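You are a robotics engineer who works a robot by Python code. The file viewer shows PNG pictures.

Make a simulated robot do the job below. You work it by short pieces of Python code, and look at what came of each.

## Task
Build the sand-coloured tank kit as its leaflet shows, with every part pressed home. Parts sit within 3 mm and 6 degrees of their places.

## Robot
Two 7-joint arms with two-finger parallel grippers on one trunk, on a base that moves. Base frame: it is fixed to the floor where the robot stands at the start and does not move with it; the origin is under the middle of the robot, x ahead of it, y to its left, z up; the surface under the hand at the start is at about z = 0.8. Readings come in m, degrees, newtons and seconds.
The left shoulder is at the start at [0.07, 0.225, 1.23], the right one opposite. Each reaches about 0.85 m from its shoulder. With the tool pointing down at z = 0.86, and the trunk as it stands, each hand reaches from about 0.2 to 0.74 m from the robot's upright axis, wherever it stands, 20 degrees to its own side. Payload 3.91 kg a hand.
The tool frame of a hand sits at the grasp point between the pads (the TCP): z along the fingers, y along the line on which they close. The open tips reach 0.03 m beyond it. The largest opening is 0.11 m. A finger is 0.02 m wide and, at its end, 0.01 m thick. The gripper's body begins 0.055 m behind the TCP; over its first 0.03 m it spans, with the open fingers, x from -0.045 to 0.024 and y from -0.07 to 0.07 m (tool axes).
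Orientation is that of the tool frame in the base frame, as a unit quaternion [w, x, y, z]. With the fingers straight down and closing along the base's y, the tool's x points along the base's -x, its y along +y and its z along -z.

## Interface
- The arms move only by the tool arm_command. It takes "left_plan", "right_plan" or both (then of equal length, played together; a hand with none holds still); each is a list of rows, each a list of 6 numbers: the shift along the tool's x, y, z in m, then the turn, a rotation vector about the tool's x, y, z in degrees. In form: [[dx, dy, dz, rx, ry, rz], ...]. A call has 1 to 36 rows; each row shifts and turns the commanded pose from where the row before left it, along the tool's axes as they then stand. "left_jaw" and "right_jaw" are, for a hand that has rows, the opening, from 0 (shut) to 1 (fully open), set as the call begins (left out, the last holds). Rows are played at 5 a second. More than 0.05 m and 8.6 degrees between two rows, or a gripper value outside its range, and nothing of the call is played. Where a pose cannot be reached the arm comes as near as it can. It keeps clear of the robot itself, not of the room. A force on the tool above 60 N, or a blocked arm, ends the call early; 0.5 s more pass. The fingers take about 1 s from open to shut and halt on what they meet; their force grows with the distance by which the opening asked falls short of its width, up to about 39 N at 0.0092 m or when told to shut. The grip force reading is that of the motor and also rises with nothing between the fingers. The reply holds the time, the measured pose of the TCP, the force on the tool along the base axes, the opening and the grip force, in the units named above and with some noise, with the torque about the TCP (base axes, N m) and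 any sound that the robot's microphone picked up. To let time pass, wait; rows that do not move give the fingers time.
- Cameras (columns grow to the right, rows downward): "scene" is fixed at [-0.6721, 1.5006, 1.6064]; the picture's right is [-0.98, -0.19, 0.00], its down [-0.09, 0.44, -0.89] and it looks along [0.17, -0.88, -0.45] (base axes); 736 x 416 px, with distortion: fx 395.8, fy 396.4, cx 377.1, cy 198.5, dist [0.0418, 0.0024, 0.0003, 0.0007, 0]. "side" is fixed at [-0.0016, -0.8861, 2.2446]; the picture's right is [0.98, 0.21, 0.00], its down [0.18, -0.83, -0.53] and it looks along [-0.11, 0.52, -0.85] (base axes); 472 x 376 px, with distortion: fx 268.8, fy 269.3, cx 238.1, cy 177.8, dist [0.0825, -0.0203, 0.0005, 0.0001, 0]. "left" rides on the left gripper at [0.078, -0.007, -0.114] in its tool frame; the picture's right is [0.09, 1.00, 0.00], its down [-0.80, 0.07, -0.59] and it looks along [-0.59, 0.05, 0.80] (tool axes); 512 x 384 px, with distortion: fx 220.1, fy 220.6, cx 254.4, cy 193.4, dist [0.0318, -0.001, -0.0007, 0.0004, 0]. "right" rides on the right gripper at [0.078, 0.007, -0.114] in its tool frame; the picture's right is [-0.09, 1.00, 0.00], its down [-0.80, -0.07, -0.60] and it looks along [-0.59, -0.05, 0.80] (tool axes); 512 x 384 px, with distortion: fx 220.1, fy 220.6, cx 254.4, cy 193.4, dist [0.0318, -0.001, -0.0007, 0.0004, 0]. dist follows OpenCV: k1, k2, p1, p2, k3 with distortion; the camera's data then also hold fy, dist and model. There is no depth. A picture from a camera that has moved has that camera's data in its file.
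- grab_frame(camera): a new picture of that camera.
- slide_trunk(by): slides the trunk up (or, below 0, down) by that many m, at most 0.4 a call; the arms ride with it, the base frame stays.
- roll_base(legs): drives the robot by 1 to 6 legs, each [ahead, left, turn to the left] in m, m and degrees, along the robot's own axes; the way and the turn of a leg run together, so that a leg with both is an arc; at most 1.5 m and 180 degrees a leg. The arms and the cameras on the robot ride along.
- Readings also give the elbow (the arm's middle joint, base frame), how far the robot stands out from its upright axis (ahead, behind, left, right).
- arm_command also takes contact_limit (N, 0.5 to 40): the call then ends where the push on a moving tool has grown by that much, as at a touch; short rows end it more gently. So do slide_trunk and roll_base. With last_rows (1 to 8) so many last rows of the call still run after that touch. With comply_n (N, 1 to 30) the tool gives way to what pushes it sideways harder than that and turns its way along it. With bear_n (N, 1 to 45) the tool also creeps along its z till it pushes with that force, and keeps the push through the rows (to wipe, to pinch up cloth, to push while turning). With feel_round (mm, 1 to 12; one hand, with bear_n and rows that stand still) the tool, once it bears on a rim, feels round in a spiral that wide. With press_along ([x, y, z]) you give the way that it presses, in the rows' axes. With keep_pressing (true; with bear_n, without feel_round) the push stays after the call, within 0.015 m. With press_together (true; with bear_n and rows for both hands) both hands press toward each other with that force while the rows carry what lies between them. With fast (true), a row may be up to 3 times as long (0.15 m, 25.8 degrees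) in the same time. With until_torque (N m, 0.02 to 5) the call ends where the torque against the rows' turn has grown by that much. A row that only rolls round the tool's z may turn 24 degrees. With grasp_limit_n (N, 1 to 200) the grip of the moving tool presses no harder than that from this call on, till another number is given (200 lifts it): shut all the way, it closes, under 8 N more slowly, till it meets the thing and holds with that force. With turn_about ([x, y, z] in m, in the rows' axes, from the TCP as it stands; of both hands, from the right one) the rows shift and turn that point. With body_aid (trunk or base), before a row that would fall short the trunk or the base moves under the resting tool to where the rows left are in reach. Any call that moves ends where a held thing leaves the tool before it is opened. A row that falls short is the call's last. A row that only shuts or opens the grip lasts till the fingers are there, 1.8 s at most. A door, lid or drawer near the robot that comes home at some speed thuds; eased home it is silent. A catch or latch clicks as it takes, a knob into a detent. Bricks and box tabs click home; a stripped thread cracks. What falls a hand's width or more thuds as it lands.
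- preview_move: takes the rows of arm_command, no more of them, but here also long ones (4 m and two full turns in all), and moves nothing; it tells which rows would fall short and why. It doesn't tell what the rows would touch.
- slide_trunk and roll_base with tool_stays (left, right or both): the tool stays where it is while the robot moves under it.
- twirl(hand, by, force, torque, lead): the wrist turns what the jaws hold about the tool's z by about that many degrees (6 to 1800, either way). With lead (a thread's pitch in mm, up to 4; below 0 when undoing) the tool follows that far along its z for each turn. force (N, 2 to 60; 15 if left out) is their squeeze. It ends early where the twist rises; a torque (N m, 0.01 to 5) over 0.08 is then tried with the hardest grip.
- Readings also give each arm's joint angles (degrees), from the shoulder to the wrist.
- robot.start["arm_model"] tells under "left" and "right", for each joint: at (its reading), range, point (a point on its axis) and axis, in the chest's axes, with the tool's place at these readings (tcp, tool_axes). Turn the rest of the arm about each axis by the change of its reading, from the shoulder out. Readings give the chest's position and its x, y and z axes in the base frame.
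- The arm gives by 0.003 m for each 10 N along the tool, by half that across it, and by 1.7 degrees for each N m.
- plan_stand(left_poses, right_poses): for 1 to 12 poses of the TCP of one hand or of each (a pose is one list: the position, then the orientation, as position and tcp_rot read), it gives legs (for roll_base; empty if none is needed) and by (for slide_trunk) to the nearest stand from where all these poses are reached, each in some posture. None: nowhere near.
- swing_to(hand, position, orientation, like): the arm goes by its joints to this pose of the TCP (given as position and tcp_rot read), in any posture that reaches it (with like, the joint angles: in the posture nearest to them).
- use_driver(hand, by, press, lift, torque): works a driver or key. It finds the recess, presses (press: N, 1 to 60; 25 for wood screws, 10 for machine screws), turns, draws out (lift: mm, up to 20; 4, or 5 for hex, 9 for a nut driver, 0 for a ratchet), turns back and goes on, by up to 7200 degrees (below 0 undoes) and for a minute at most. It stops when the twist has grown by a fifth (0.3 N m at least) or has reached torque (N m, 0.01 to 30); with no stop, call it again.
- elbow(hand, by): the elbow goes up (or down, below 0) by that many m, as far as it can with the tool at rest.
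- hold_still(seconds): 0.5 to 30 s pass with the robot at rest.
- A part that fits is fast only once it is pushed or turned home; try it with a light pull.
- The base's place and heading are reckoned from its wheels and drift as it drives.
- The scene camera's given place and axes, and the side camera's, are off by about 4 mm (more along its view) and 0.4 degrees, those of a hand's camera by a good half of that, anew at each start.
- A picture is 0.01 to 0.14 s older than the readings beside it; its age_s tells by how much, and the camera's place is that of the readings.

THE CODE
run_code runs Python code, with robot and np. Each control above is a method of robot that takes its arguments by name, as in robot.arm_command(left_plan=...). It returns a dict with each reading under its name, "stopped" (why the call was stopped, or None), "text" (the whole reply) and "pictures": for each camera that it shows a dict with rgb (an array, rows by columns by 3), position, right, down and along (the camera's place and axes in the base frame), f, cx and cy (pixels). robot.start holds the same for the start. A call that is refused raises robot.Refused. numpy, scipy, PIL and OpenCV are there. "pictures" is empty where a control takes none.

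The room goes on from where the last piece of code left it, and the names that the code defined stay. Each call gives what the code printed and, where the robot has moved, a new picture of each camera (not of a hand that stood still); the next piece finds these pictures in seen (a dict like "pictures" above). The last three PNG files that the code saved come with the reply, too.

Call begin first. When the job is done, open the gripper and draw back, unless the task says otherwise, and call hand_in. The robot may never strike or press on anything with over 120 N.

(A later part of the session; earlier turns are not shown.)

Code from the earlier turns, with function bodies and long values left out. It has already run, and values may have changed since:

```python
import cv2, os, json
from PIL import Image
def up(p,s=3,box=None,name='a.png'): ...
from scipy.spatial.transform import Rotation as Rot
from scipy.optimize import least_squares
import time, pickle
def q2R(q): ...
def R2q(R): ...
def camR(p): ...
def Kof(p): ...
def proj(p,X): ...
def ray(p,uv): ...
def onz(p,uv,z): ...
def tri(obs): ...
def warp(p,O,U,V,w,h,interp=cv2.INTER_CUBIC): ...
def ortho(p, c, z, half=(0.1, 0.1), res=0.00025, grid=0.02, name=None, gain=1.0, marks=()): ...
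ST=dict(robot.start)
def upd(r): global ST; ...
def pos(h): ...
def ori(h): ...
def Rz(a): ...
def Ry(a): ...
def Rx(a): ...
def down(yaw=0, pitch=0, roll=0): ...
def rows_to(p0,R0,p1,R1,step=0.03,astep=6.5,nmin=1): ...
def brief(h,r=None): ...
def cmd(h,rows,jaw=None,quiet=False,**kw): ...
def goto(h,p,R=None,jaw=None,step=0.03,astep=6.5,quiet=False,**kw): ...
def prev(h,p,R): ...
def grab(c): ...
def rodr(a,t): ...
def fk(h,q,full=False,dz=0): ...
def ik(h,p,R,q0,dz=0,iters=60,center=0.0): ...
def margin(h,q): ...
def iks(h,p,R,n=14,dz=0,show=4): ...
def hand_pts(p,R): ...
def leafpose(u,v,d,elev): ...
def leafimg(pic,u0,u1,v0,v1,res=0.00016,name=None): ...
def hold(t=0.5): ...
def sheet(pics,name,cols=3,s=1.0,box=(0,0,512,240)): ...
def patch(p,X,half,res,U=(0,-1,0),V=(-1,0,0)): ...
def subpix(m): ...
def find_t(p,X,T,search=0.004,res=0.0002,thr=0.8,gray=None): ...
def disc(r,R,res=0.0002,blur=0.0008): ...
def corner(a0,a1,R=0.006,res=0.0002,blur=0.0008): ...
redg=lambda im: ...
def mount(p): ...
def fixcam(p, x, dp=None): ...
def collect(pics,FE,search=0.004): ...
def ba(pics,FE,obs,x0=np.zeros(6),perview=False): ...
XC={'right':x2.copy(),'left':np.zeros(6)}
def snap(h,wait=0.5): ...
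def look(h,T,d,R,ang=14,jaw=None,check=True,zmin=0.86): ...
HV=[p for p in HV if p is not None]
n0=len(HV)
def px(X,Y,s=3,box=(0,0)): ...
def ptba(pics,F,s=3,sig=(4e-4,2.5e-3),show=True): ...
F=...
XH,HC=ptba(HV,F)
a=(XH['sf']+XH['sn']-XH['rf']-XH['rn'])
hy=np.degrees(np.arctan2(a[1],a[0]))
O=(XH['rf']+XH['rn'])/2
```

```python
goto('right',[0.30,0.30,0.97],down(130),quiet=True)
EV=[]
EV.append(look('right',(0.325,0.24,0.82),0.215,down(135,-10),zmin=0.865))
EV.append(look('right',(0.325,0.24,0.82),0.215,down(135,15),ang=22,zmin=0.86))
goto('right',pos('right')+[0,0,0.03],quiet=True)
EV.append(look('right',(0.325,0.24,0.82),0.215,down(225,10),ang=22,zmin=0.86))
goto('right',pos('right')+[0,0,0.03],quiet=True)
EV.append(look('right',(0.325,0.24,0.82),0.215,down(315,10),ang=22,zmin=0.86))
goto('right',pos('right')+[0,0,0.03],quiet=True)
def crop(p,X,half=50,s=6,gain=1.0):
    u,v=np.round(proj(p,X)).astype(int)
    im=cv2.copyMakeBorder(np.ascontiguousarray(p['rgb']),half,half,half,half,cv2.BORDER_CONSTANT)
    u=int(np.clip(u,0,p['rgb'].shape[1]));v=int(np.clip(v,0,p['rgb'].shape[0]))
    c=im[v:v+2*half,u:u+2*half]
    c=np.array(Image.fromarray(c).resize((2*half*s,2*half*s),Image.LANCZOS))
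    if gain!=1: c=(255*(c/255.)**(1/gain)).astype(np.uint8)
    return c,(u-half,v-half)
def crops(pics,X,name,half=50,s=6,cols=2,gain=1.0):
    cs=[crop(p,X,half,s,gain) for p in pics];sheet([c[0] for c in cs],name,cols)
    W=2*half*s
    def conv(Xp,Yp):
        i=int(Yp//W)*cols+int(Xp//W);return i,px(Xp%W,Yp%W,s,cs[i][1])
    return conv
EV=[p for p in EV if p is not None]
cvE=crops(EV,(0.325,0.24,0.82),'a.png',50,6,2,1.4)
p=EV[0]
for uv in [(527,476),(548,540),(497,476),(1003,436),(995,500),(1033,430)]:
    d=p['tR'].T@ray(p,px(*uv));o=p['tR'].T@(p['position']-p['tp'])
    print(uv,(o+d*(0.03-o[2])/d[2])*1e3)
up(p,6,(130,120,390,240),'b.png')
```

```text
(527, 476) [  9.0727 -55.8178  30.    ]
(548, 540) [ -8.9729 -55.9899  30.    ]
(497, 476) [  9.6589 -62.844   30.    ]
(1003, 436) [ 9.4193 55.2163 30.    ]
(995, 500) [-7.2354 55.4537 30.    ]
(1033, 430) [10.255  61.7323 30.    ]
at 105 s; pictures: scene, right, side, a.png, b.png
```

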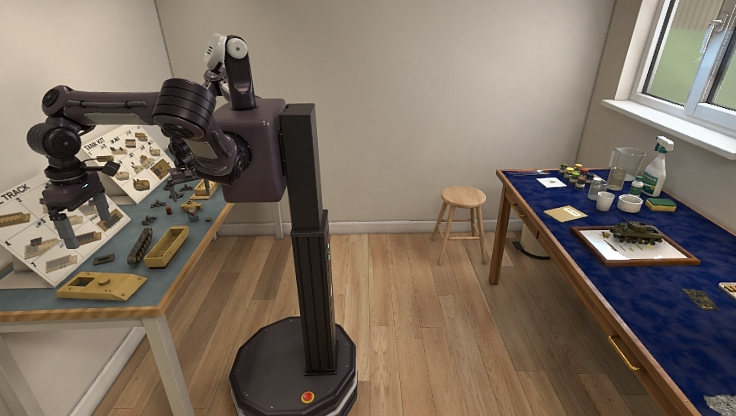

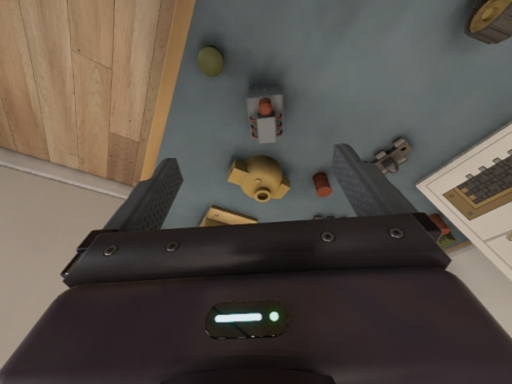

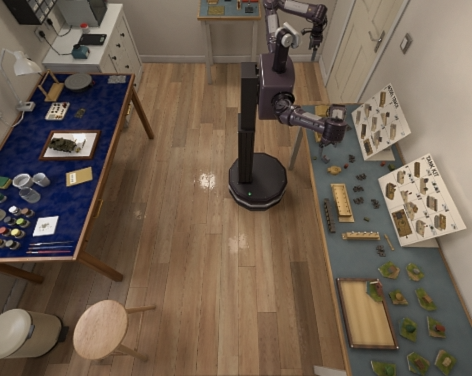

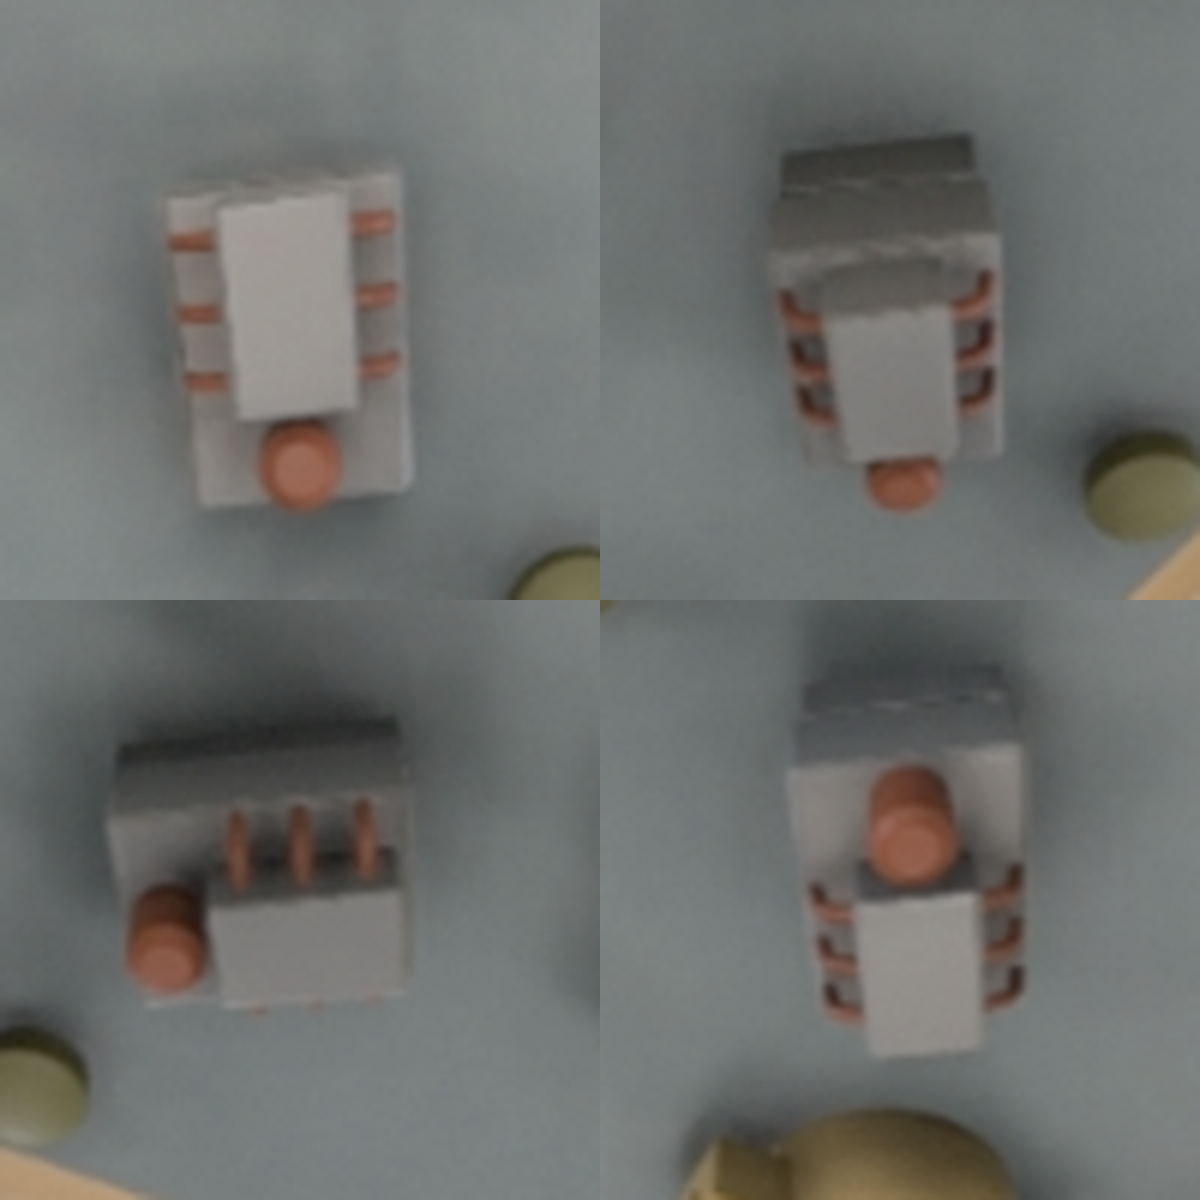

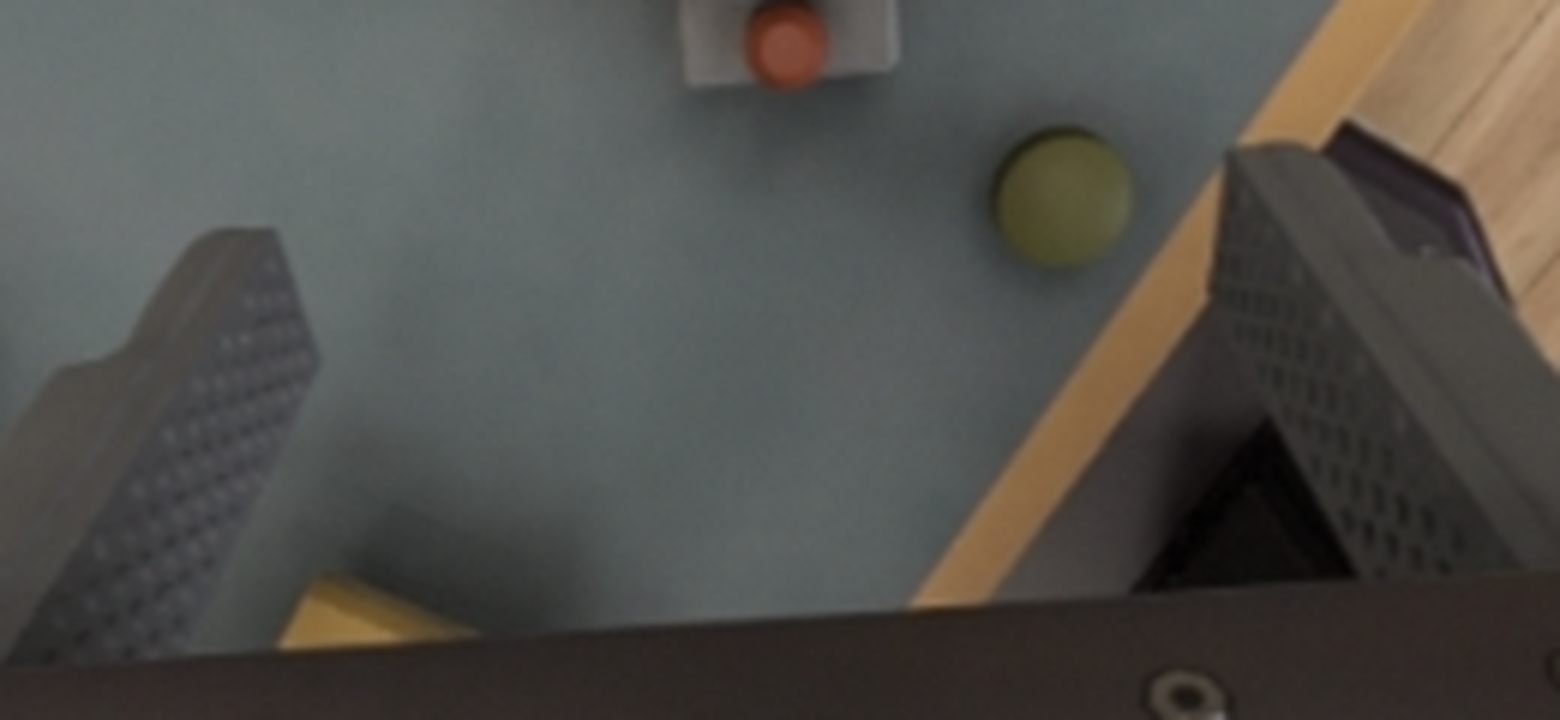

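```python
from scipy.ndimage import map_coordinates, gaussian_filter1d
class Mdl:
    # all in mm, in the part's own frame
    def __init__(s): s.P=[];s.T=[];s.occ=[];s.cy=[]
    def seg(s,a,b,n=8,m=0.1):
        a=np.array(a,float);b=np.array(b,float);t=np.linspace(m,1-m,n)[:,None]
        s.P.append(a+(b-a)*t);s.T.append(np.tile((b-a)/(np.linalg.norm(b-a)+1e-9),(n,1)))
    def poly(s,pts,n=8,closed=True):
        k=len(pts)
        for i in range(k if closed else k-1): s.seg(pts[i],pts[(i+1)%k],n if np.isscalar(n) else n[i])
    def rect(s,x0,x1,y0,y1,z,n=8): s.poly([(x0,y0,z),(x1,y0,z),(x1,y1,z),(x0,y1,z)],n)
    def block(s,x0,x1,y0,y1,z0,z1): s.occ.append((np.array([x0,y0,z0],float),np.array([x1,y1,z1],float)))
    def box(s,x0,x1,y0,y1,z0,z1,n=8,nv=4,bottom=True):
        s.rect(x0,x1,y0,y1,z1,n)
        if bottom: s.rect(x0,x1,y0,y1,z0,n)
        if nv:
            for x in(x0,x1):
                for y in(y0,y1): s.seg((x,y,z0),(x,y,z1),nv,0.2)
        s.block(x0,x1,y0,y1,z0,z1)
    def circ(s,c,r,ax=2,n=16,a0=0,a1=360):
        a=np.radians(np.linspace(a0,a1,n,endpoint=(a1-a0<360)))[:,None];E=np.eye(3);u=E[(ax+1)%3];v=E[(ax+2)%3]
        s.P.append(np.array(c,float)+r*(np.cos(a)*u+np.sin(a)*v));s.T.append(-np.sin(a)*u+np.cos(a)*v)
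    def cyl(s,a,b,r,n=5,r2=None): s.cy.append((np.array(a,float),np.array(b,float),r,n,r if r2 is None else r2))
    def pts(s,cam):
        P=list(s.P);T=list(s.T)
        for a,b,r,n,r2 in s.cy:
            ax=(b-a)/np.linalg.norm(b-a);w=cam-a;w=w-ax*(w@ax);D=np.linalg.norm(w);w/=D;sd=np.cross(ax,w);c=min(r/D,0.99)
            t=np.linspace(0.1,0.9,n)[:,None]
            for sg in(-1,1):
                P.append(a+(b-a)*t+(r+(r2-r)*t)*(c*w+sg*np.sqrt(1-c*c)*sd));T.append(np.tile(ax,(n,1)))
        return np.vstack(P),np.vstack(T)
def hit(cam,P,lo,hi,sh=0.35):
    d=P-cam;d=np.where(np.abs(d)<1e-9,1e-9,d);t0=(lo+sh-cam)/d;t1=(hi-sh-cam)/d
    tn=np.minimum(t0,t1).max(1);tf=np.maximum(t0,t1).min(1)
    return (tn<tf)&(tn<1)&(tf>0)
def PR(v): return np.array([v['x'],v['y'],v['z']])*1e-3, Rz(v['yaw'])@Ry(v.get('pitch',0))@Rx(v.get('roll',0))
def finger_hidden(p,W,grow=1.2):
    if 'tp' not in p: return np.zeros(len(W),bool)
    Pt=(W-p['tp'])@p['tR']*1e3;c=p['tR'].T@(p['position']-p['tp'])*1e3;w=p['w']*500
    h=np.zeros(len(W),bool)
    for lo,hi in[((-10,w,0),(10,w+10,30)),((-10,-w-10,0),(10,-w,30)),((-11,w,-60),(11,w+17,8)),((-11,-w-17,-60),(11,-w,8)),((-45,-75,-120),(24,75,-55))]:
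        h|=hit(c,Pt,np.array(lo,float),np.array(hi,float),-grow)
    return h
def wpts(f,v,p):
    m=f(v);t,R=PR(v);cam=R.T@(p['position']-t)*1e3;P,T=m.pts(cam)
    return m,cam,P,t+P@R.T*1e-3,T@R.T
def visible(f,v,p,extra=()):
    m,cam,P,W,T=wpts(f,v,p);vis=~finger_hidden(p,W)
    for lo,hi in m.occ: vis&=~hit(cam,P,lo,hi)
    for f2,v2 in extra:
        t2,R2=PR(v2);c2=R2.T@(p['position']-t2)*1e3;P2=(W-t2)@R2*1e3
        for lo,hi in f2(v2).occ: vis&=~hit(c2,P2,lo,hi,-1.0)
    uv=proj(p,W);u2=proj(p,W+T*2e-4);tg=u2-uv;L=np.linalg.norm(tg,axis=1)
    H,Wd=p['rgb'].shape[:2]
    with np.errstate(invalid='ignore'):
        vis&=np.isfinite(L)&(uv[:,0]>3)&(uv[:,0]<Wd-4)&(uv[:,1]>3)&(uv[:,1]<H-4)&(L>0.03)
    return vis,uv,tg/(L[:,None]+1e-12)
def edges(p,uv,tg,R,minc=1.5):
    nr=np.c_[-tg[:,1],tg[:,0]];s=np.arange(-R-1,R+1.01,0.25);k=np.array([-1.5,-0.75,0,0.75,1.5])
    G=uv[:,None,None]+s[None,:,None,None]*nr[:,None,None]+k[None,None,:,None]*tg[:,None,None]
    im=p['rgb'].astype(np.float32)
    pr=cv2.remap(im,G[...,0].reshape(len(uv),-1).astype(np.float32),G[...,1].reshape(len(uv),-1).astype(np.float32),cv2.INTER_CUBIC,borderMode=cv2.BORDER_REPLICATE).reshape(len(uv),len(s),len(k),3).mean(2)
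    g=np.linalg.norm(gaussian_filter1d(pr,1.6,axis=1,order=1,mode='nearest'),axis=2)*4/np.sqrt(3)
    pk=np.zeros_like(g,bool);pk[:,1:-1]=(g[:,1:-1]>=g[:,:-2])&(g[:,1:-1]>g[:,2:]);pk&=np.abs(s)[None]<=R
    sc=np.where(pk,g*np.exp(-0.5*(s/(0.7*R))**2),0);j=np.clip(sc.argmax(1),1,len(s)-2);a=np.arange(len(uv))
    den=g[a,j-1]-2*g[a,j]+g[a,j+1];off=np.where(den<0,0.5*(g[a,j-1]-g[a,j+1])/np.where(den<0,den,-1),0)
    ok=(sc.max(1)>0)&(g[a,j]>minc)
    return uv+(s[j]+0.25*np.clip(off,-1,1))[:,None]*nr,nr,np.where(ok,np.minimum(g[a,j]/8,1),0)
def fit(f,v0,free,pics,Rs=(4,2.5,1.5,1.2),perview=False,extra=(),show=True,sig=(4e-4,2.5e-3),minc=1.5):
    # free: dict name -> prior sd
    v=dict(v0);names=list(free);sd=np.array([free[n] for n in names],float);x0=np.array([v0.get(n,0.) for n in names],float);m=len(pics)
    z=np.zeros(len(names)+(6*m if perview else 0));sg=np.array([sig[0]]*3+[sig[1]]*3)
    def unpack(z):
        v=dict(v0);v.update(zip(names,x0+z[:len(names)]*sd))
        cs=[fixcam(p,XC[p['hand']],z[len(names)+6*i:len(names)+6*i+6]*sg) for i,p in enumerate(pics)] if perview else pics
        return v,cs
    for R in Rs:
        v,cs=unpack(z);ob=[]
        for p in cs:
            vis,uv,tg=visible(f,v,p,extra);idx=np.where(vis)[0]
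            if len(idx)==0: ob.append(None);continue
            e,nr,w=edges(p,uv[idx],tg[idx],R,minc);k=w>0;ob.append((idx[k],e[k],nr[k],w[k]))
        def res(z,raw=False):
            v,cs=unpack(z);mm=f(v);t,Rm=PR(v);out=[]
            for p,o in zip(cs,ob):
                if o is None or len(o[0])==0: continue
                P,_=mm.pts(Rm.T@(p['position']-t)*1e3)
                d=np.nan_to_num(((proj(p,t+P[o[0]]@Rm.T*1e-3)-o[1])*o[2]).sum(1))
                if raw: out.append(d)
                else:
                    c=max(0.25,R/5);out.append(np.sign(d)*np.sqrt(np.log1p((d/c)**2))*o[3]*c/0.3)
            return np.concatenate(out) if raw else np.concatenate(out+[z])
        s=least_squares(res,z,method='lm',max_nfev=12*(len(z)+1));z=s.x
    v,cs=unpack(z);d=res(z,True)
    if show:
        e=np.sqrt(np.diag(np.linalg.inv(s.jac.T@s.jac)))[:len(names)]*sd
        print('n',len(d),'med px %.2f'%np.median(np.abs(d)),' '.join('%s=%.2f(%.2f)'%(n,v[n],ee) for n,ee in zip(names,e)))
    return v,cs
def overlay(p,items,X=None,half=60,s=6,gain=1.3,extra=(),box=None,marks=()):
    if box is None: im,o=crop(p,X,half,s,gain)
    else:
        im=np.array(Image.fromarray(np.ascontiguousarray(p['rgb'][box[1]:box[3],box[0]:box[2]])).resize(((box[2]-box[0])*s,(box[3]-box[1])*s),Image.LANCZOS));o=box[:2]
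        im=(255*(im/255.)**(1/gain)).astype(np.uint8)
    im=np.ascontiguousarray(im);cols=[(255,0,0),(0,255,0),(0,128,255),(255,0,255)]
    for k,(f,v) in enumerate(items):
        vis,uv,tg=visible(f,v,p,[it for j,it in enumerate(items) if j!=k]+list(extra))
        for a in uv[vis]:
            c=(a-o+0.5)*s-0.5;cv2.circle(im,(int(c[0]*8),int(c[1]*8)),10,cols[k%4],-1,cv2.LINE_AA,3)
    for mk in marks:
        c=(proj(p,mk)-o+0.5)*s-0.5
        if np.isfinite(c).all(): cv2.drawMarker(im,(int(round(c[0])),int(round(c[1]))),(0,255,255),cv2.MARKER_CROSS,11,1)
    return im
def hull(v):
    m=Mdl();L=v['L'];W=v['W']/2;t=v['t'];D=v['D']
    m.seg((0,-W,0),(L+15,-W,0),30,0.03);m.seg((0,W,0),(L+15,W,0),30,0.03);m.seg((0,-W,0),(0,W,0),12)
    m.rect(t,L,-W+t,W-t,0,[28,12,28,12])
    for x in(t,L):
        for y in(-W+t,W-t): m.seg((x,y,0),(x,y,-D),5,0.2)
    m.seg((0,-W,-v['H']),(L,-W,-v['H']),20);m.seg((0,W,-v['H']),(L,W,-v['H']),20)
    m.seg((v['N'],-W,-v['nz']),(v['N'],W,-v['nz']),12)
    m.block(0,L,-W,-W+t,-v['H'],0);m.block(0,L,W-t,W,-v['H'],0);m.block(0,t,-W,W,-v['H'],0);m.block(L,L+15,-W,W,-v['H'],0);m.block(0,L,-W,W,-v['H'],-D)
    return m
vH=dict(x=O[0]*1e3,y=O[1]*1e3,z=848,yaw=hy,L=186.8,W=57.3,t=4,D=30,H=34,N=210.5,nz=6)
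t0=time.time()
vH,HC=fit(hull,vH,dict(x=3,y=3,z=3,yaw=2,L=3,W=2,t=1,H=3,N=2,nz=3),HV,(2.5,1.5,1.2),True);print(time.time()-t0)
sheet([overlay(p,[(hull,vH)],box=(0,0,512,200),s=3) for p in(HC[0],HC[5])],'a.png',1)
Fe={'h1':{0:(218,208),1:(228,316),2:(398,888),3:(982,1046)},'h2':{0:(343,192),1:(350,305),2:(403,992),3:(870,1058)},'h3':{0:(357,410),1:(356,453),2:(223,1008),3:(857,905)},'h4':{0:(237,418),1:(247,462),2:(212,905),3:(978,893)},
'b1':{0:(167,195),1:(168,255),2:(410,785)},'b2':{0:(402,170),1:(402,233)},'b3':{0:(413,487),1:(403,452),3:(788,770)},'b4':{0:(200,507),2:(108,818),3:(1026,742)},'c':{0:(298,467),1:(302,487),2:(165,962),3:(912,848)}}
Fe['h1'][1]=(828,316);Fe['h2'][1]=(950,305);Fe['h3'][1]=(956,453);Fe['h4'][1]=(847,462);Fe['b1'][1]=(768,255);Fe['b2'][1]=(1002,233);Fe['b3'][1]=(1003,452);Fe['c'][1]=(902,487)
def fromconv(conv,Fd): return {n:dict(conv(*uv) for uv in (d.values() if isinstance(d,dict) else d)) for n,d in Fd.items()}
XE,EC=ptba(EV,fromconv(cvE,Fe),s=1)
```

```text
n 986 med px 0.08 x=243.28(0.23) y=577.29(0.27) z=847.37(0.26) yaw=-77.83(0.06) L=187.83(0.25) W=57.94(0.08) t=4.01(0.02) H=33.65(0.12) N=211.82(0.27) nz=5.90(0.11)
6.455915927886963
h1 [0.342  0.2383 0.8384] maxres 0.5
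h2 [0.3305 0.2261 0.8389] maxres 0.6
h3 [0.3116 0.2449 0.8394] maxres 0.1
h4 [0.3236 0.2566 0.8388] maxres 0.7
b1 [0.3493 0.2425 0.8257] maxres 1.1
b2 [0.3259 0.219  0.8259] maxres 0.2
b3 [0.2963 0.2485 0.8259] maxres 0.1
b4 [0.3188 0.2718 0.8254] maxres 0.3
c [0.3124 0.256  0.8385] maxres 0.5
at 105 s; pictures: a.png
```

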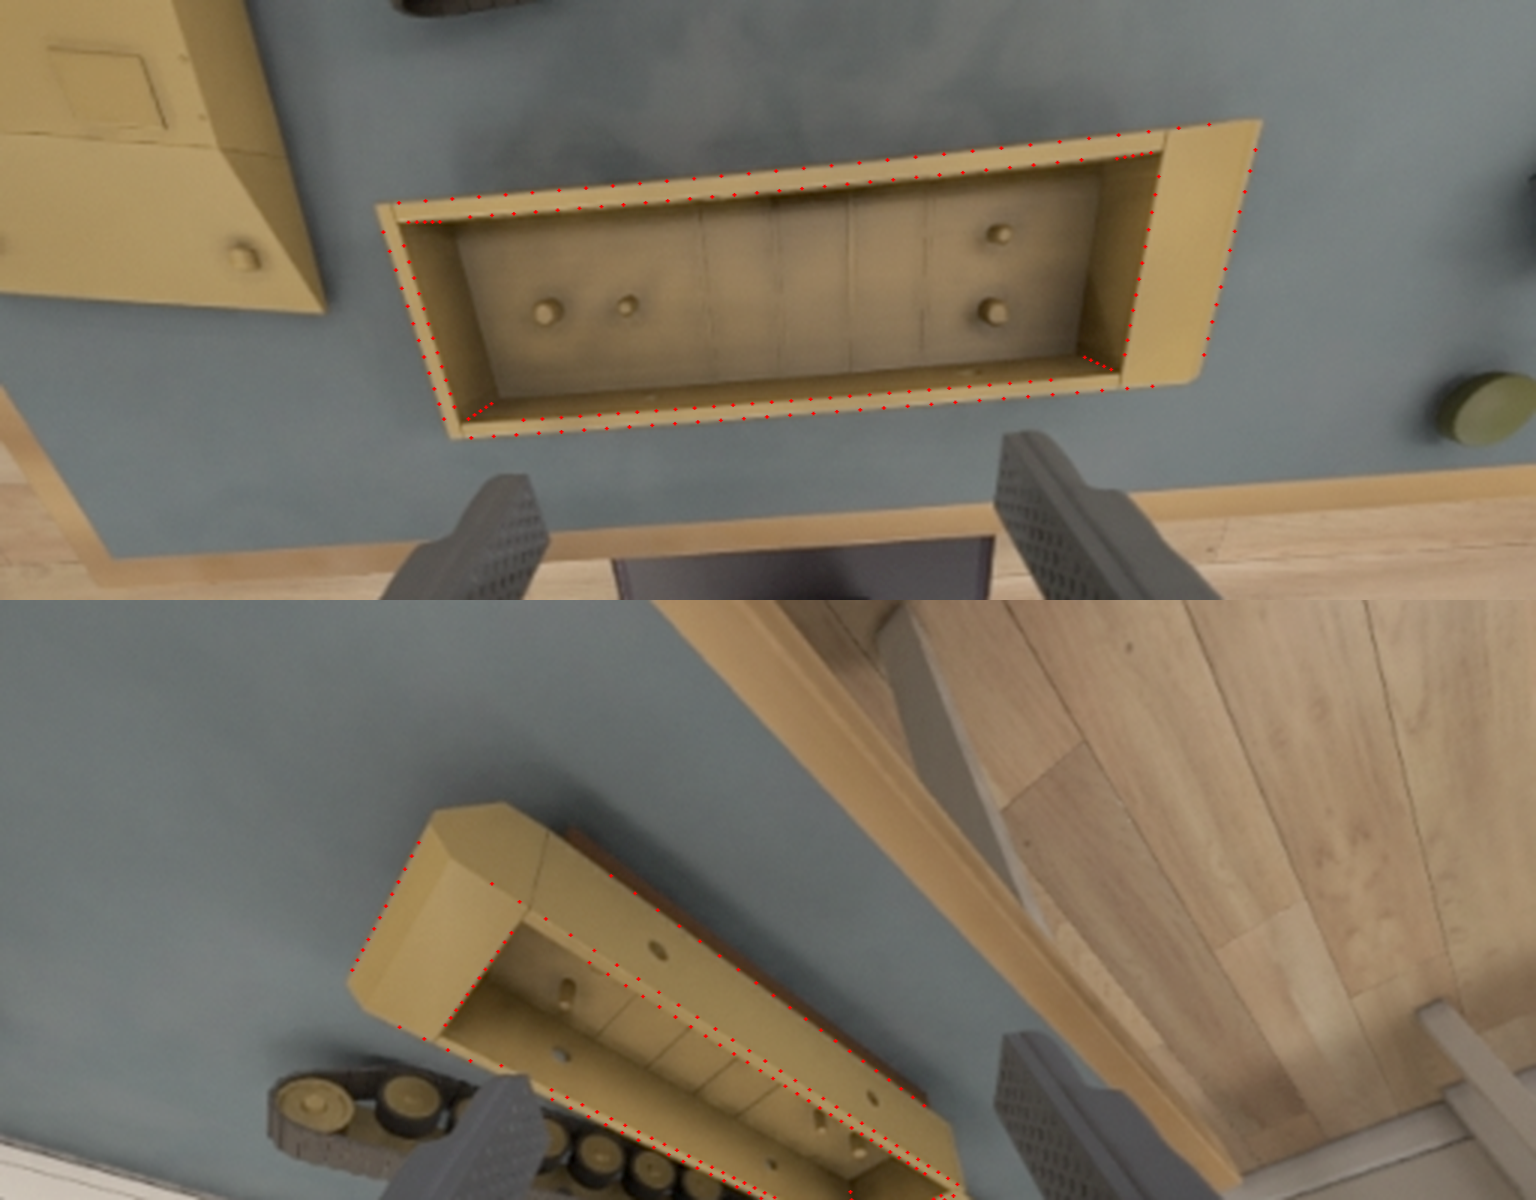

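```python
vH.update(L=188,W=58,t=4,H=34,N=212,nz=6)
POSE=dict(x=3,y=3,z=3,yaw=2)
vH,HC=fit(hull,vH,POSE,HV,(1.5,1.2),True)
def loc(v,X):
    t,R=PR(v);return R.T@(np.array(X)-t)*1e3
def wor(v,P):
    t,R=PR(v);return t+R@np.array(P,float)*1e-3
for k in('eb','es','as','ab','hnr','hnf','frn'):
    X,r=tri([(HC[i],px(*uv)) for i,uv in F[k].items()]);print(k,loc(vH,X))
def onplane(p,uv,v,ax,val):
    t,R=PR(v);o=R.T@(p['position']-t)*1e3;d=R.T@ray(p,uv);return o+d*(val-o[ax])/d[ax]
for i,uv,y in[(3,(672,487),29),(3,(954,465),29),(5,(658,350),-29),(5,(873,498),-29),(5,(561,454),25),(5,(772,564),25),(3,(696,572),-25),(3,(927,554),-25)]:
    print('hole',onplane(HC[i],px(*uv),vH,1,y))
def engine(v):
    m=Mdl();L=v['L']/2;W=v['W']/2
    m.box(-L,L,-W,W,v['h0'],v['h1'],10,3,False)
    m.box(v['a'],v['b'],-v['w']/2,v['w']/2,v['h1'],v['h2'],8,0,False)
    m.rect(-v['pl']/2,v['pl']/2,-v['pw']/2,v['pw']/2,0,8);m.block(-v['pl']/2,v['pl']/2,-v['pw']/2,v['pw']/2,0,v['h0'])
    m.block(9,21,-6,6,v['h1'],v['h2'])
    return m
vE=dict(x=322.6,y=245.4,z=799.5,yaw=135.6,L=42,W=32.5,h0=12,h1=26,h2=39,a=-18,b=8.5,w=16.5,pl=42,pw=30)
vE,EC=fit(engine,vE,dict(x=3,y=3,z=1,yaw=3,L=2,W=2,h1=2,h2=2,a=2,b=2,w=2,pl=2,pw=2),EV,(2,1.5,1.2),True)
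sheet([overlay(p,[(engine,vE)],wor(vE,(0,0,20)),50) for p in EC],'a.png',2)
def rerr(h,R): return np.degrees(Rot.from_matrix(R@ori(h).T).as_rotvec())
def settle(h,p,R,tol=0.0005,atol=0.35,n=4,jaw=None,**kw):
    for i in range(n):
        hold(0.5);e=np.array(p)-pos(h);a=rerr(h,R)
        if np.linalg.norm(e)<tol and np.linalg.norm(a)<atol: break
        if np.linalg.norm(a)<atol: a=a*0
        Rc=ori(h);row=list(Rc.T@e*0.85)+list(Rc.T@a*0.6)
        if np.linalg.norm(e)>0.02 or np.linalg.norm(a)>5: print('far off',e,a);break
        cmd(h,[[float(x)/2 for x in row]]*2,jaw,quiet=True,**kw)
    else: hold(0.5)
    print('settled',(np.array(p)-pos(h))*1e3,rerr(h,R).round(2))
goto('right',[0.32,0.25,0.95],down(180),quiet=True)
Rg=down(vE['yaw']-90)
goto('right',wor(vE,(0,0,0))+[0,0,0.085],Rg,jaw=0.058/0.11)
settle('right',wor(vE,(0,0,0))+[0,0,0.085],Rg)
p=snap('right')
v2,_=fit(engine,vE,dict(x=3,y=3,z=1,yaw=3),[p])
print('engine in tool',p['tR'].T@(wor(v2,(0,0,0))-p['tp'])*1e3)
Image.fromarray(overlay(p,[(engine,v2)],wor(v2,(0,0,20)),80,5)).save('b.png')
```

```text
n 985 med px 0.09 x=243.15(0.22) y=577.47(0.18) z=847.12(0.18) yaw=-77.82(0.06)
eb [ 28.0933   0.1982 -21.6824]
es [ 51.9755  -0.0001 -22.0414]
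as [159.5938  10.2344 -21.7062]
ab [159.7834  -9.7852 -21.3646]
hnr [ 56.2262 -24.9006 -16.141 ]
hnf [151.6099 -24.8384 -16.7057]
frn [  4.0774 -24.7648 -29.9582]
hole [ 56.4353  29.     -16.6704]
hole [152.9573  29.     -16.8279]
hole [151.9888 -29.     -16.5304]
hole [ 55.4363 -29.     -16.812 ]
hole [152.1106  25.     -16.1283]
hole [ 55.2393  25.     -16.2653]
hole [ 56.0973 -25.     -16.2885]
hole [151.3507 -25.     -17.1426]
n 310 med px 0.22 x=322.52(0.24) y=245.50(0.23) z=799.14(0.52) yaw=136.07(0.18) L=41.89(0.16) W=32.33(0.12) h1=25.75(0.34) h2=39.96(0.33) a=-19.40(0.10) b=7.22(0.09) w=17.23(0.10) pl=42.43(0.29) pw=29.03(0.53)
right p=[0.3217 0.2451 0.8856] z=[-0.005 -0.004 -1.   ] y=[-0.72   0.694  0.001] F=[0.0, 0.9, -0.7] M=[0.0, 0.03, 0.01] w=0.0585 gf=0.1 | right joints allow a turn about the tool's z of: [60.0, -290.0]
settled [ 2.0243 -1.3006 -0.5628] [ 0.17  0.2  -0.09]
n 72 med px 0.24 x=321.88(0.16) y=244.64(0.14) z=802.23(0.43) yaw=135.48(0.28)
engine in tool [ 0.7536 -2.1703 82.4774]
at 120 s; pictures: scene, right, side, a.png, b.png
```

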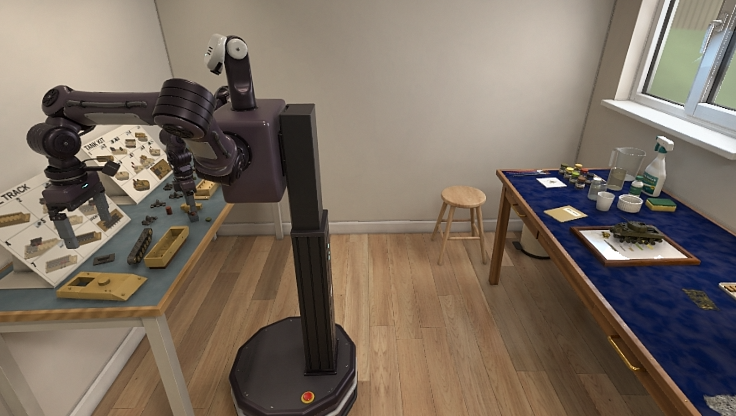

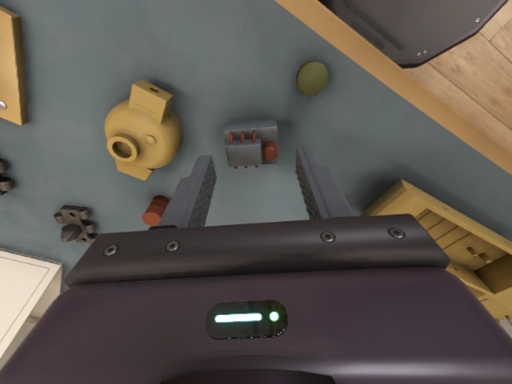

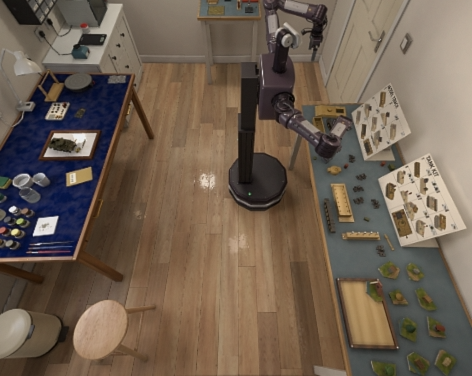

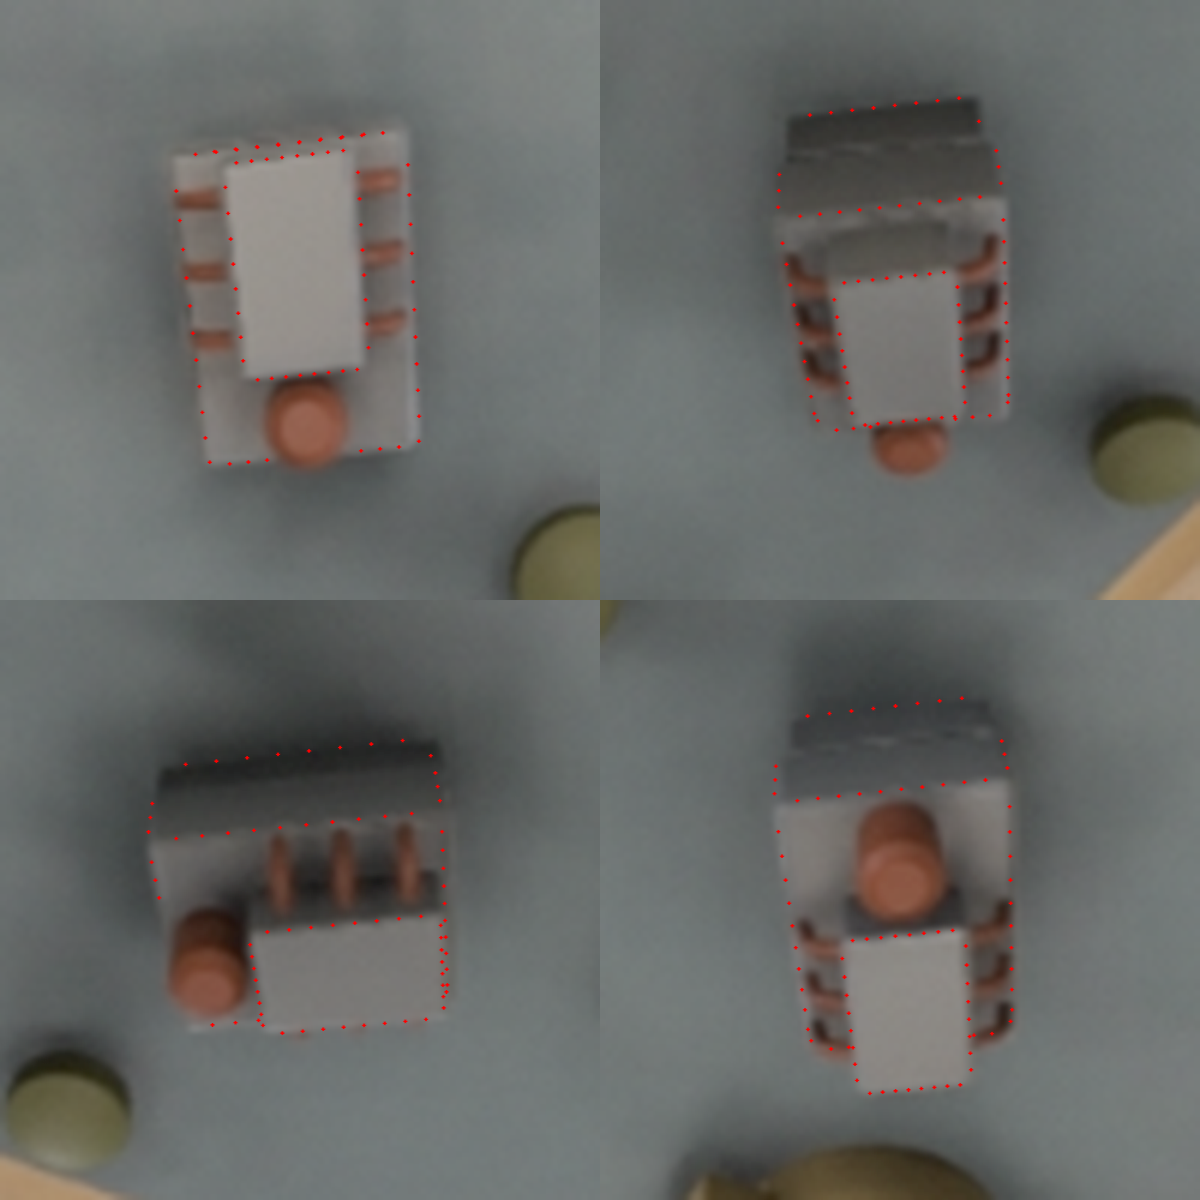

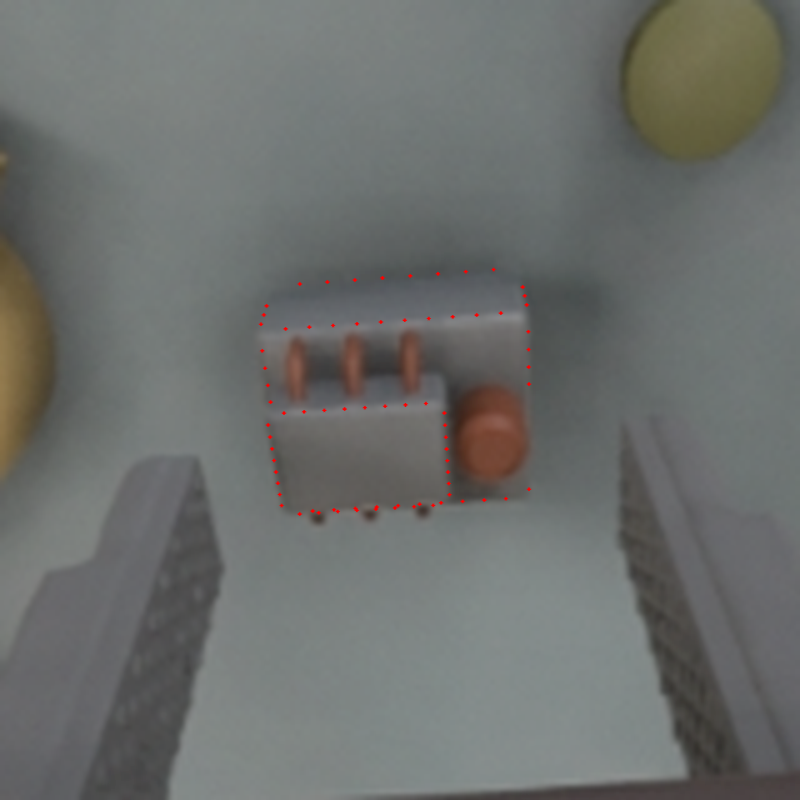

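```python
def flow(p0,p1,z=0.812):
    # true shift of the camera against the table, beyond what the readings say (mm)
    c=p0['tp'][:2]
    a=ortho(p0,c,z,(0.045,0.045),0.0002,0).astype(np.float32).mean(2);b=ortho(p1,c,z,(0.045,0.045),0.0002,0).astype(np.float32).mean(2)
    T=a[110:-110,110:-110];s=subpix(cv2.matchTemplate(b,T,cv2.TM_CCOEFF_NORMED))
    return np.array([(s[0]-110),(s[1]-110)])*0.2
p0=snap('right');P0=pos('right');R0=ori('right');tot=np.zeros(3)
for d in [(1,0,0)]*3+[(-1,0,0)]*4+[(0,1,0)]*3+[(0,-1,0)]*4:
    d=np.array(d,float)*0.7;tot+=d
    cmd('right',[list(R0.T@d*1e-3)+[0,0,0]],quiet=True);a=(pos('right')-P0)*1e3
    p=snap('right')
    print(tot,'end',a.round(1),'held',((pos('right')-P0)*1e3).round(1),'rot',(-rerr('right',R0)).round(2),'unseen',flow(p0,p).round(2),ST['right_joint angles'],ST['chest position'])
```

```text
[0.7 0.  0. ] end [ 1.3 -0.9  1.3] held [ 1.4 -1.   1.3] rot [ 0.04 -0.11  0.  ] unseen [-0.45  0.37] [97.4, 57.6, -114.1, 118.4, -72.3, -5.2, 115.5] [-0.1118, 0.3936, 1.2236]
[1.4 0.  0. ] end [ 1.6 -1.2  1.3] held [ 1.6 -1.2  1.3] rot [-0.06 -0.15  0.  ] unseen [0.48 1.29] [97.5, 57.5, -114.0, 118.2, -72.4, -5.1, 115.5] [-0.1118, 0.3936, 1.2236]
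[2.1 0.  0. ] end [ 1.5 -0.9  0.8] held [ 1.5 -0.8  0.8] rot [-0.06 -0.15  0.  ] unseen [0.39 1.22] [97.4, 57.4, -114.0, 118.2, -72.3, -5.2, 115.6] [-0.1118, 0.3936, 1.2236]
[1.4 0.  0. ] end [ 1.6 -0.7  0.7] held [ 1.6 -0.7  0.6] rot [ 0.04 -0.11  0.  ] unseen [0.27 0.27] [97.3, 57.5, -114.1, 118.2, -72.3, -5.2, 115.4] [-0.1118, 0.3936, 1.2236]
[0.7 0.  0. ] end [-0.1 -0.2 -0.9] held [ 0.2 -0.3 -0.5] rot [-0.06 -0.15  0.  ] unseen [0.34 1.26] [98.9, 56.7, -116.7, 118.3, -70.6, -5.0, 116.0] [-0.1123, 0.3946, 1.2255]
[-0.  0.  0.] end [-0.3  0.1 -1.9] held [-0.3  0.  -2. ] rot [-0.06 -0.15 -0.11] unseen [1.22 0.48] [98.9, 56.8, -116.8, 118.3, -70.6, -5.1, 115.9] [-0.1123, 0.3947, 1.2255]
[-0.7  0.   0. ] end [ 0.  -1.7 -2. ] held [-0.1 -1.6 -2.1] rot [-0.06 -0.15 -0.11] unseen [-0.27  0.84] [98.8, 57.1, -116.8, 118.4, -70.5, -5.2, 115.8] [-0.1123, 0.3947, 1.2255]
[-0.7  0.7  0. ] end [ 0.2 -0.2 -1.3] held [ 0.1 -0.3 -1.3] rot [ 0.04 -0.11  0.  ] unseen [0.12 1.26] [98.8, 56.7, -116.7, 118.3, -70.6, -5.1, 116.0] [-0.1123, 0.3946, 1.2255]
[-0.7  1.4  0. ] end [ 0.   0.  -0.9] held [-0.1  0.1  0. ] rot [ 0.15 -0.06  0.  ] unseen [0.16 0.45] [98.9, 56.9, -116.6, 118.4, -70.7, -5.1, 116.0] [-0.1123, 0.3946, 1.2255]
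[-0.7  2.1  0. ] end [-0.2  0.4  0.4] held [-0.8  0.4 -0.8] rot [ 0.15 -0.06  0.  ] unseen [0.95 1.09] [98.9, 56.7, -116.6, 118.4, -70.7, -5.1, 116.1] [-0.1123, 0.3946, 1.2255]
[-0.7  1.4  0. ] end [-1.4 -0.6 -0.1] held [-0.4 -0.3 -1.6] rot [ 0.04 -0.11  0.  ] unseen [-0.57  1.47] [98.9, 56.9, -116.6, 118.7, -70.8, -5.2, 116.2] [-0.1123, 0.3946, 1.2255]
[-0.7  0.7  0. ] end [-0.4 -0.3 -1.6] held [-0.4 -0.3 -1.6] rot [ 0.04 -0.11  0.  ] unseen [-0.59  1.54] [98.9, 56.9, -116.6, 118.7, -70.8, -5.2, 116.2] [-0.1123, 0.3946, 1.2255]
[-0.7 -0.   0. ] end [ 0.6 -0.6 -0.9] held [ 0.7 -0.6 -0.8] rot [ 0.04 -0.11  0.  ] unseen [-0.54  1.1 ] [98.9, 57.0, -116.6, 118.5, -70.8, -5.1, 116.0] [-0.1123, 0.3946, 1.2255]
[-0.7 -0.7  0. ] end [ 0.2 -1.1  0. ] held [ 0.2 -1.1  0.1] rot [ 0.04 -0.11  0.  ] unseen [-0.03  0.81] [99.0, 57.1, -116.6, 118.6, -70.9, -5.0, 115.9] [-0.1123, 0.3947, 1.2255]
at 135 s; pictures: scene, side
```

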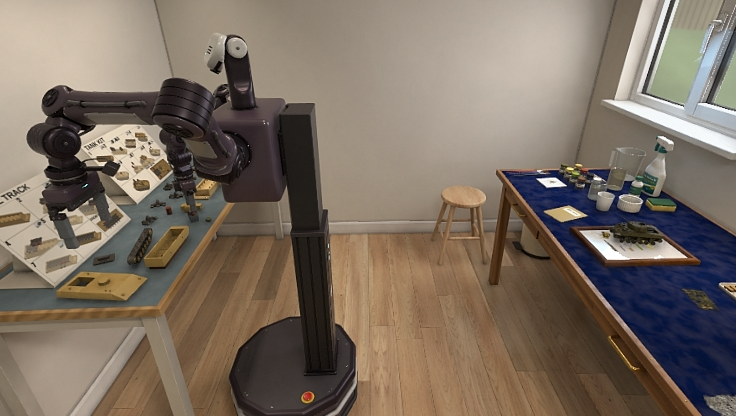

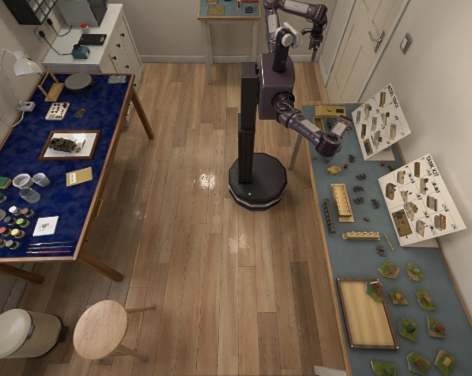

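```python
def dmove(h,d,n=None,rot=(0,0,0),jaw=None,quiet=False,step=0.02,**kw):
    # shift d (m, base axes) and turn rot (deg, base axes)
    R0=ori(h);R1=Rot.from_rotvec(np.radians(rot)).as_matrix()@R0
    rows=rows_to(pos(h),R0,pos(h)+np.array(d,float),R1,step,6,n or 1)
    return cmd(h,rows,jaw,quiet,**kw)
c=wor(v2,(0,0,0))
goto('right',[c[0],c[1],0.842],down(135.8-90),step=0.01,contact_limit=6)
r=dmove('right',(0,0,-0.018),12,contact_limit=3)
hold(0.5);brief('right')
```

```text
right p=[0.3217 0.2419 0.8427] z=[-0.002  0.004 -1.   ] y=[-0.717  0.697  0.004] F=[0.2, -0.2, 0.2] M=[-0.01, 0.0, -0.01] w=0.0585 gf=0.1 | right joints allow a turn about the tool's z of: [60.0, -290.0]
right p=[0.3209 0.2448 0.8309] z=[-0.001  0.002 -1.   ] y=[-0.717  0.697  0.002] F=[1.4, -0.8, 2.3] M=[-0.02, -0.04, 0.02] w=0.0585 gf=0.0 STOP:stopped in row 11 (right hand): the force on the tool changed by as much as was asked; the commanded pose now lies on the row's line, as far along as the tool got | right joints allow a turn about the tool's z of: [60.0, -290.0] / stopped in row 11 (right hand): the force on the tool changed by as much as was asked; the commanded pose now lies on the row's line, as far along as the tool got
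right p=[0.3209 0.2448 0.8309] z=[ 0.001  0.003 -1.   ] y=[-0.717  0.697  0.001] F=[0.2, -1.0, 1.1] M=[-0.01, 0.0, 0.01] w=0.0585 gf=0.1
at 141 s; pictures: scene, right, side
```

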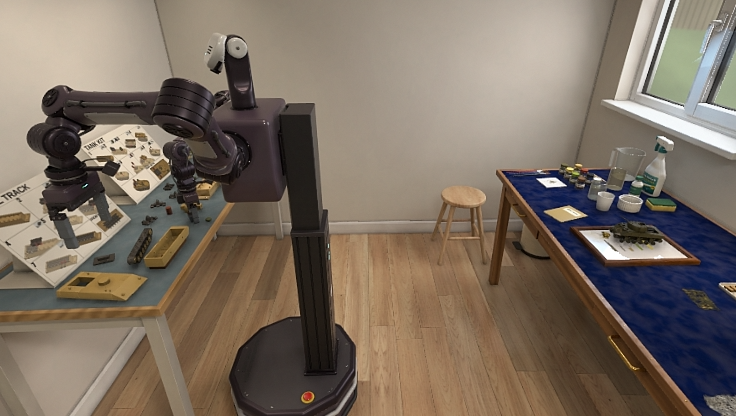

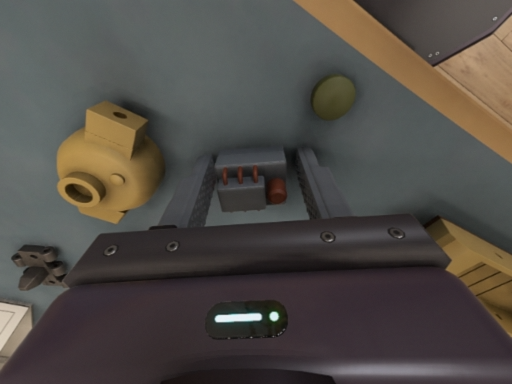

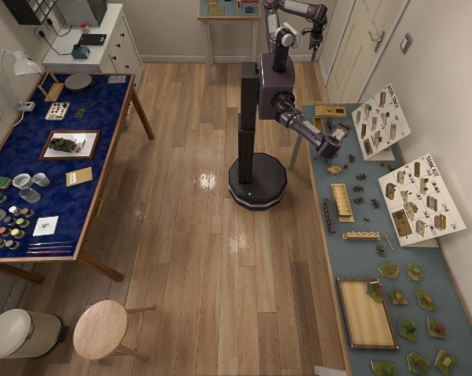

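```python
_brief=brief
def brief(h,r=None):
    R=ori(h);yaw=(np.degrees(np.arctan2(R[1,1],R[0,1]))-90)%360
    s='%s p=%s z=%s yaw=%.1f F=%s M=%s w=%.4f gf=%.1f'%(h,pos(h),np.round(R[:,2],3),yaw,ST[h+'_force'],ST[h+'_moment'],ST[h+'_grip_width'],ST[h+'_grip_force'])
    if r is not None:
        ex=[l for l in r['text'].split('\n') if not any(l.startswith(k) for k in('time_s','left_','right_','trunk travel','robot x','stands out','chest ','right joints allow','left joints allow'))]
        if ex: s+=' | '+' / '.join(ex)
    print(s)
def grip(h,jaw,n=3,**kw): return cmd(h,[[0,0,0,0,0,0]]*n,jaw,**kw)
def toolcam(p):
    # the same picture, in the tool's own frame
    q=dict(p);q['position']=p['tR'].T@(p['position']-p['tp'])
    for k in('right','down','along'): q[k]=p['tR'].T@p[k]
    q['tp']=np.zeros(3);q['tR']=np.eye(3);return q
def setpose(v,t,R):
    v=dict(v);y,pi,ro=Rot.from_matrix(R).as_euler('ZYX',degrees=True)
    v.update(x=t[0]*1e3,y=t[1]*1e3,z=t[2]*1e3,yaw=y,pitch=pi,roll=ro);return v
def intool(v,p):
    t,R=PR(v);return setpose(v,p['tR'].T@(t-p['tp']),p['tR'].T@R)
def inworld(v,p):
    t,R=PR(v);return setpose(v,p['tp']+p['tR']@t,p['tR']@R)
def pstr(v): return ' '.join('%s=%.2f'%(k,v.get(k,0)) for k in('x','y','z','yaw','pitch','roll'))
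dmove('right',(0,0,0.011),3)
grip('right',0.0,6,grasp_limit_n=20)
grip('right',0.0,3,grasp_limit_n=200)
p=snap('right')
v3,_=fit(engine,dict(v2,z=801),dict(x=3,y=3,z=1,yaw=2),[p])
gE=intool(v3,p);print(pstr(gE))
dmove('right',(0,0,0.09),6)
p=snap('right')
gE2,_=fit(engine,gE,dict(x=2,y=2,z=1,yaw=1,pitch=1,roll=1),[toolcam(p)],(2,1.5,1.2))
Image.fromarray(overlay(toolcam(p),[(engine,gE2)],wor(gE2,(0,0,20)),70,6)).save('a.png')
```

```text
right p=[0.322  0.2444 0.8427] z=[ 0.     0.004 -1.   ] yaw=45.8 F=[-0.1, 0.2, -0.3] M=[-0.02, -0.01, 0.02] w=0.0585 gf=0.0
right p=[0.3219 0.2448 0.8427] z=[ 0.  0. -1.] yaw=45.8 F=[0.2, -0.1, 1.6] M=[-0.02, -0.02, -0.06] w=0.0429 gf=19.0
right p=[0.3219 0.2445 0.8427] z=[ 0.  0. -1.] yaw=45.8 F=[0.5, -0.1, 2.5] M=[0.04, -0.04, 0.02] w=0.0427 gf=38.0
n 52 med px 0.52 x=322.13(0.18) y=245.56(0.19) z=800.03(0.39) yaw=136.12(0.35)
x=-0.99 y=0.57 z=42.67 yaw=89.87 pitch=-0.10 roll=-179.99
right p=[0.3225 0.2461 0.9302] z=[-0.002 -0.001 -1.   ] yaw=45.8 F=[-1.0, 0.4, -0.4] M=[0.0, -0.03, -0.01] w=0.0427 gf=37.6
n 53 med px 0.37 x=-0.50(0.24) y=0.44(0.46) z=42.48(0.42) yaw=90.51(0.47) pitch=-0.16(0.68) roll=-179.36(0.26)
at 147 s; pictures: scene, right, side, a.png
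```

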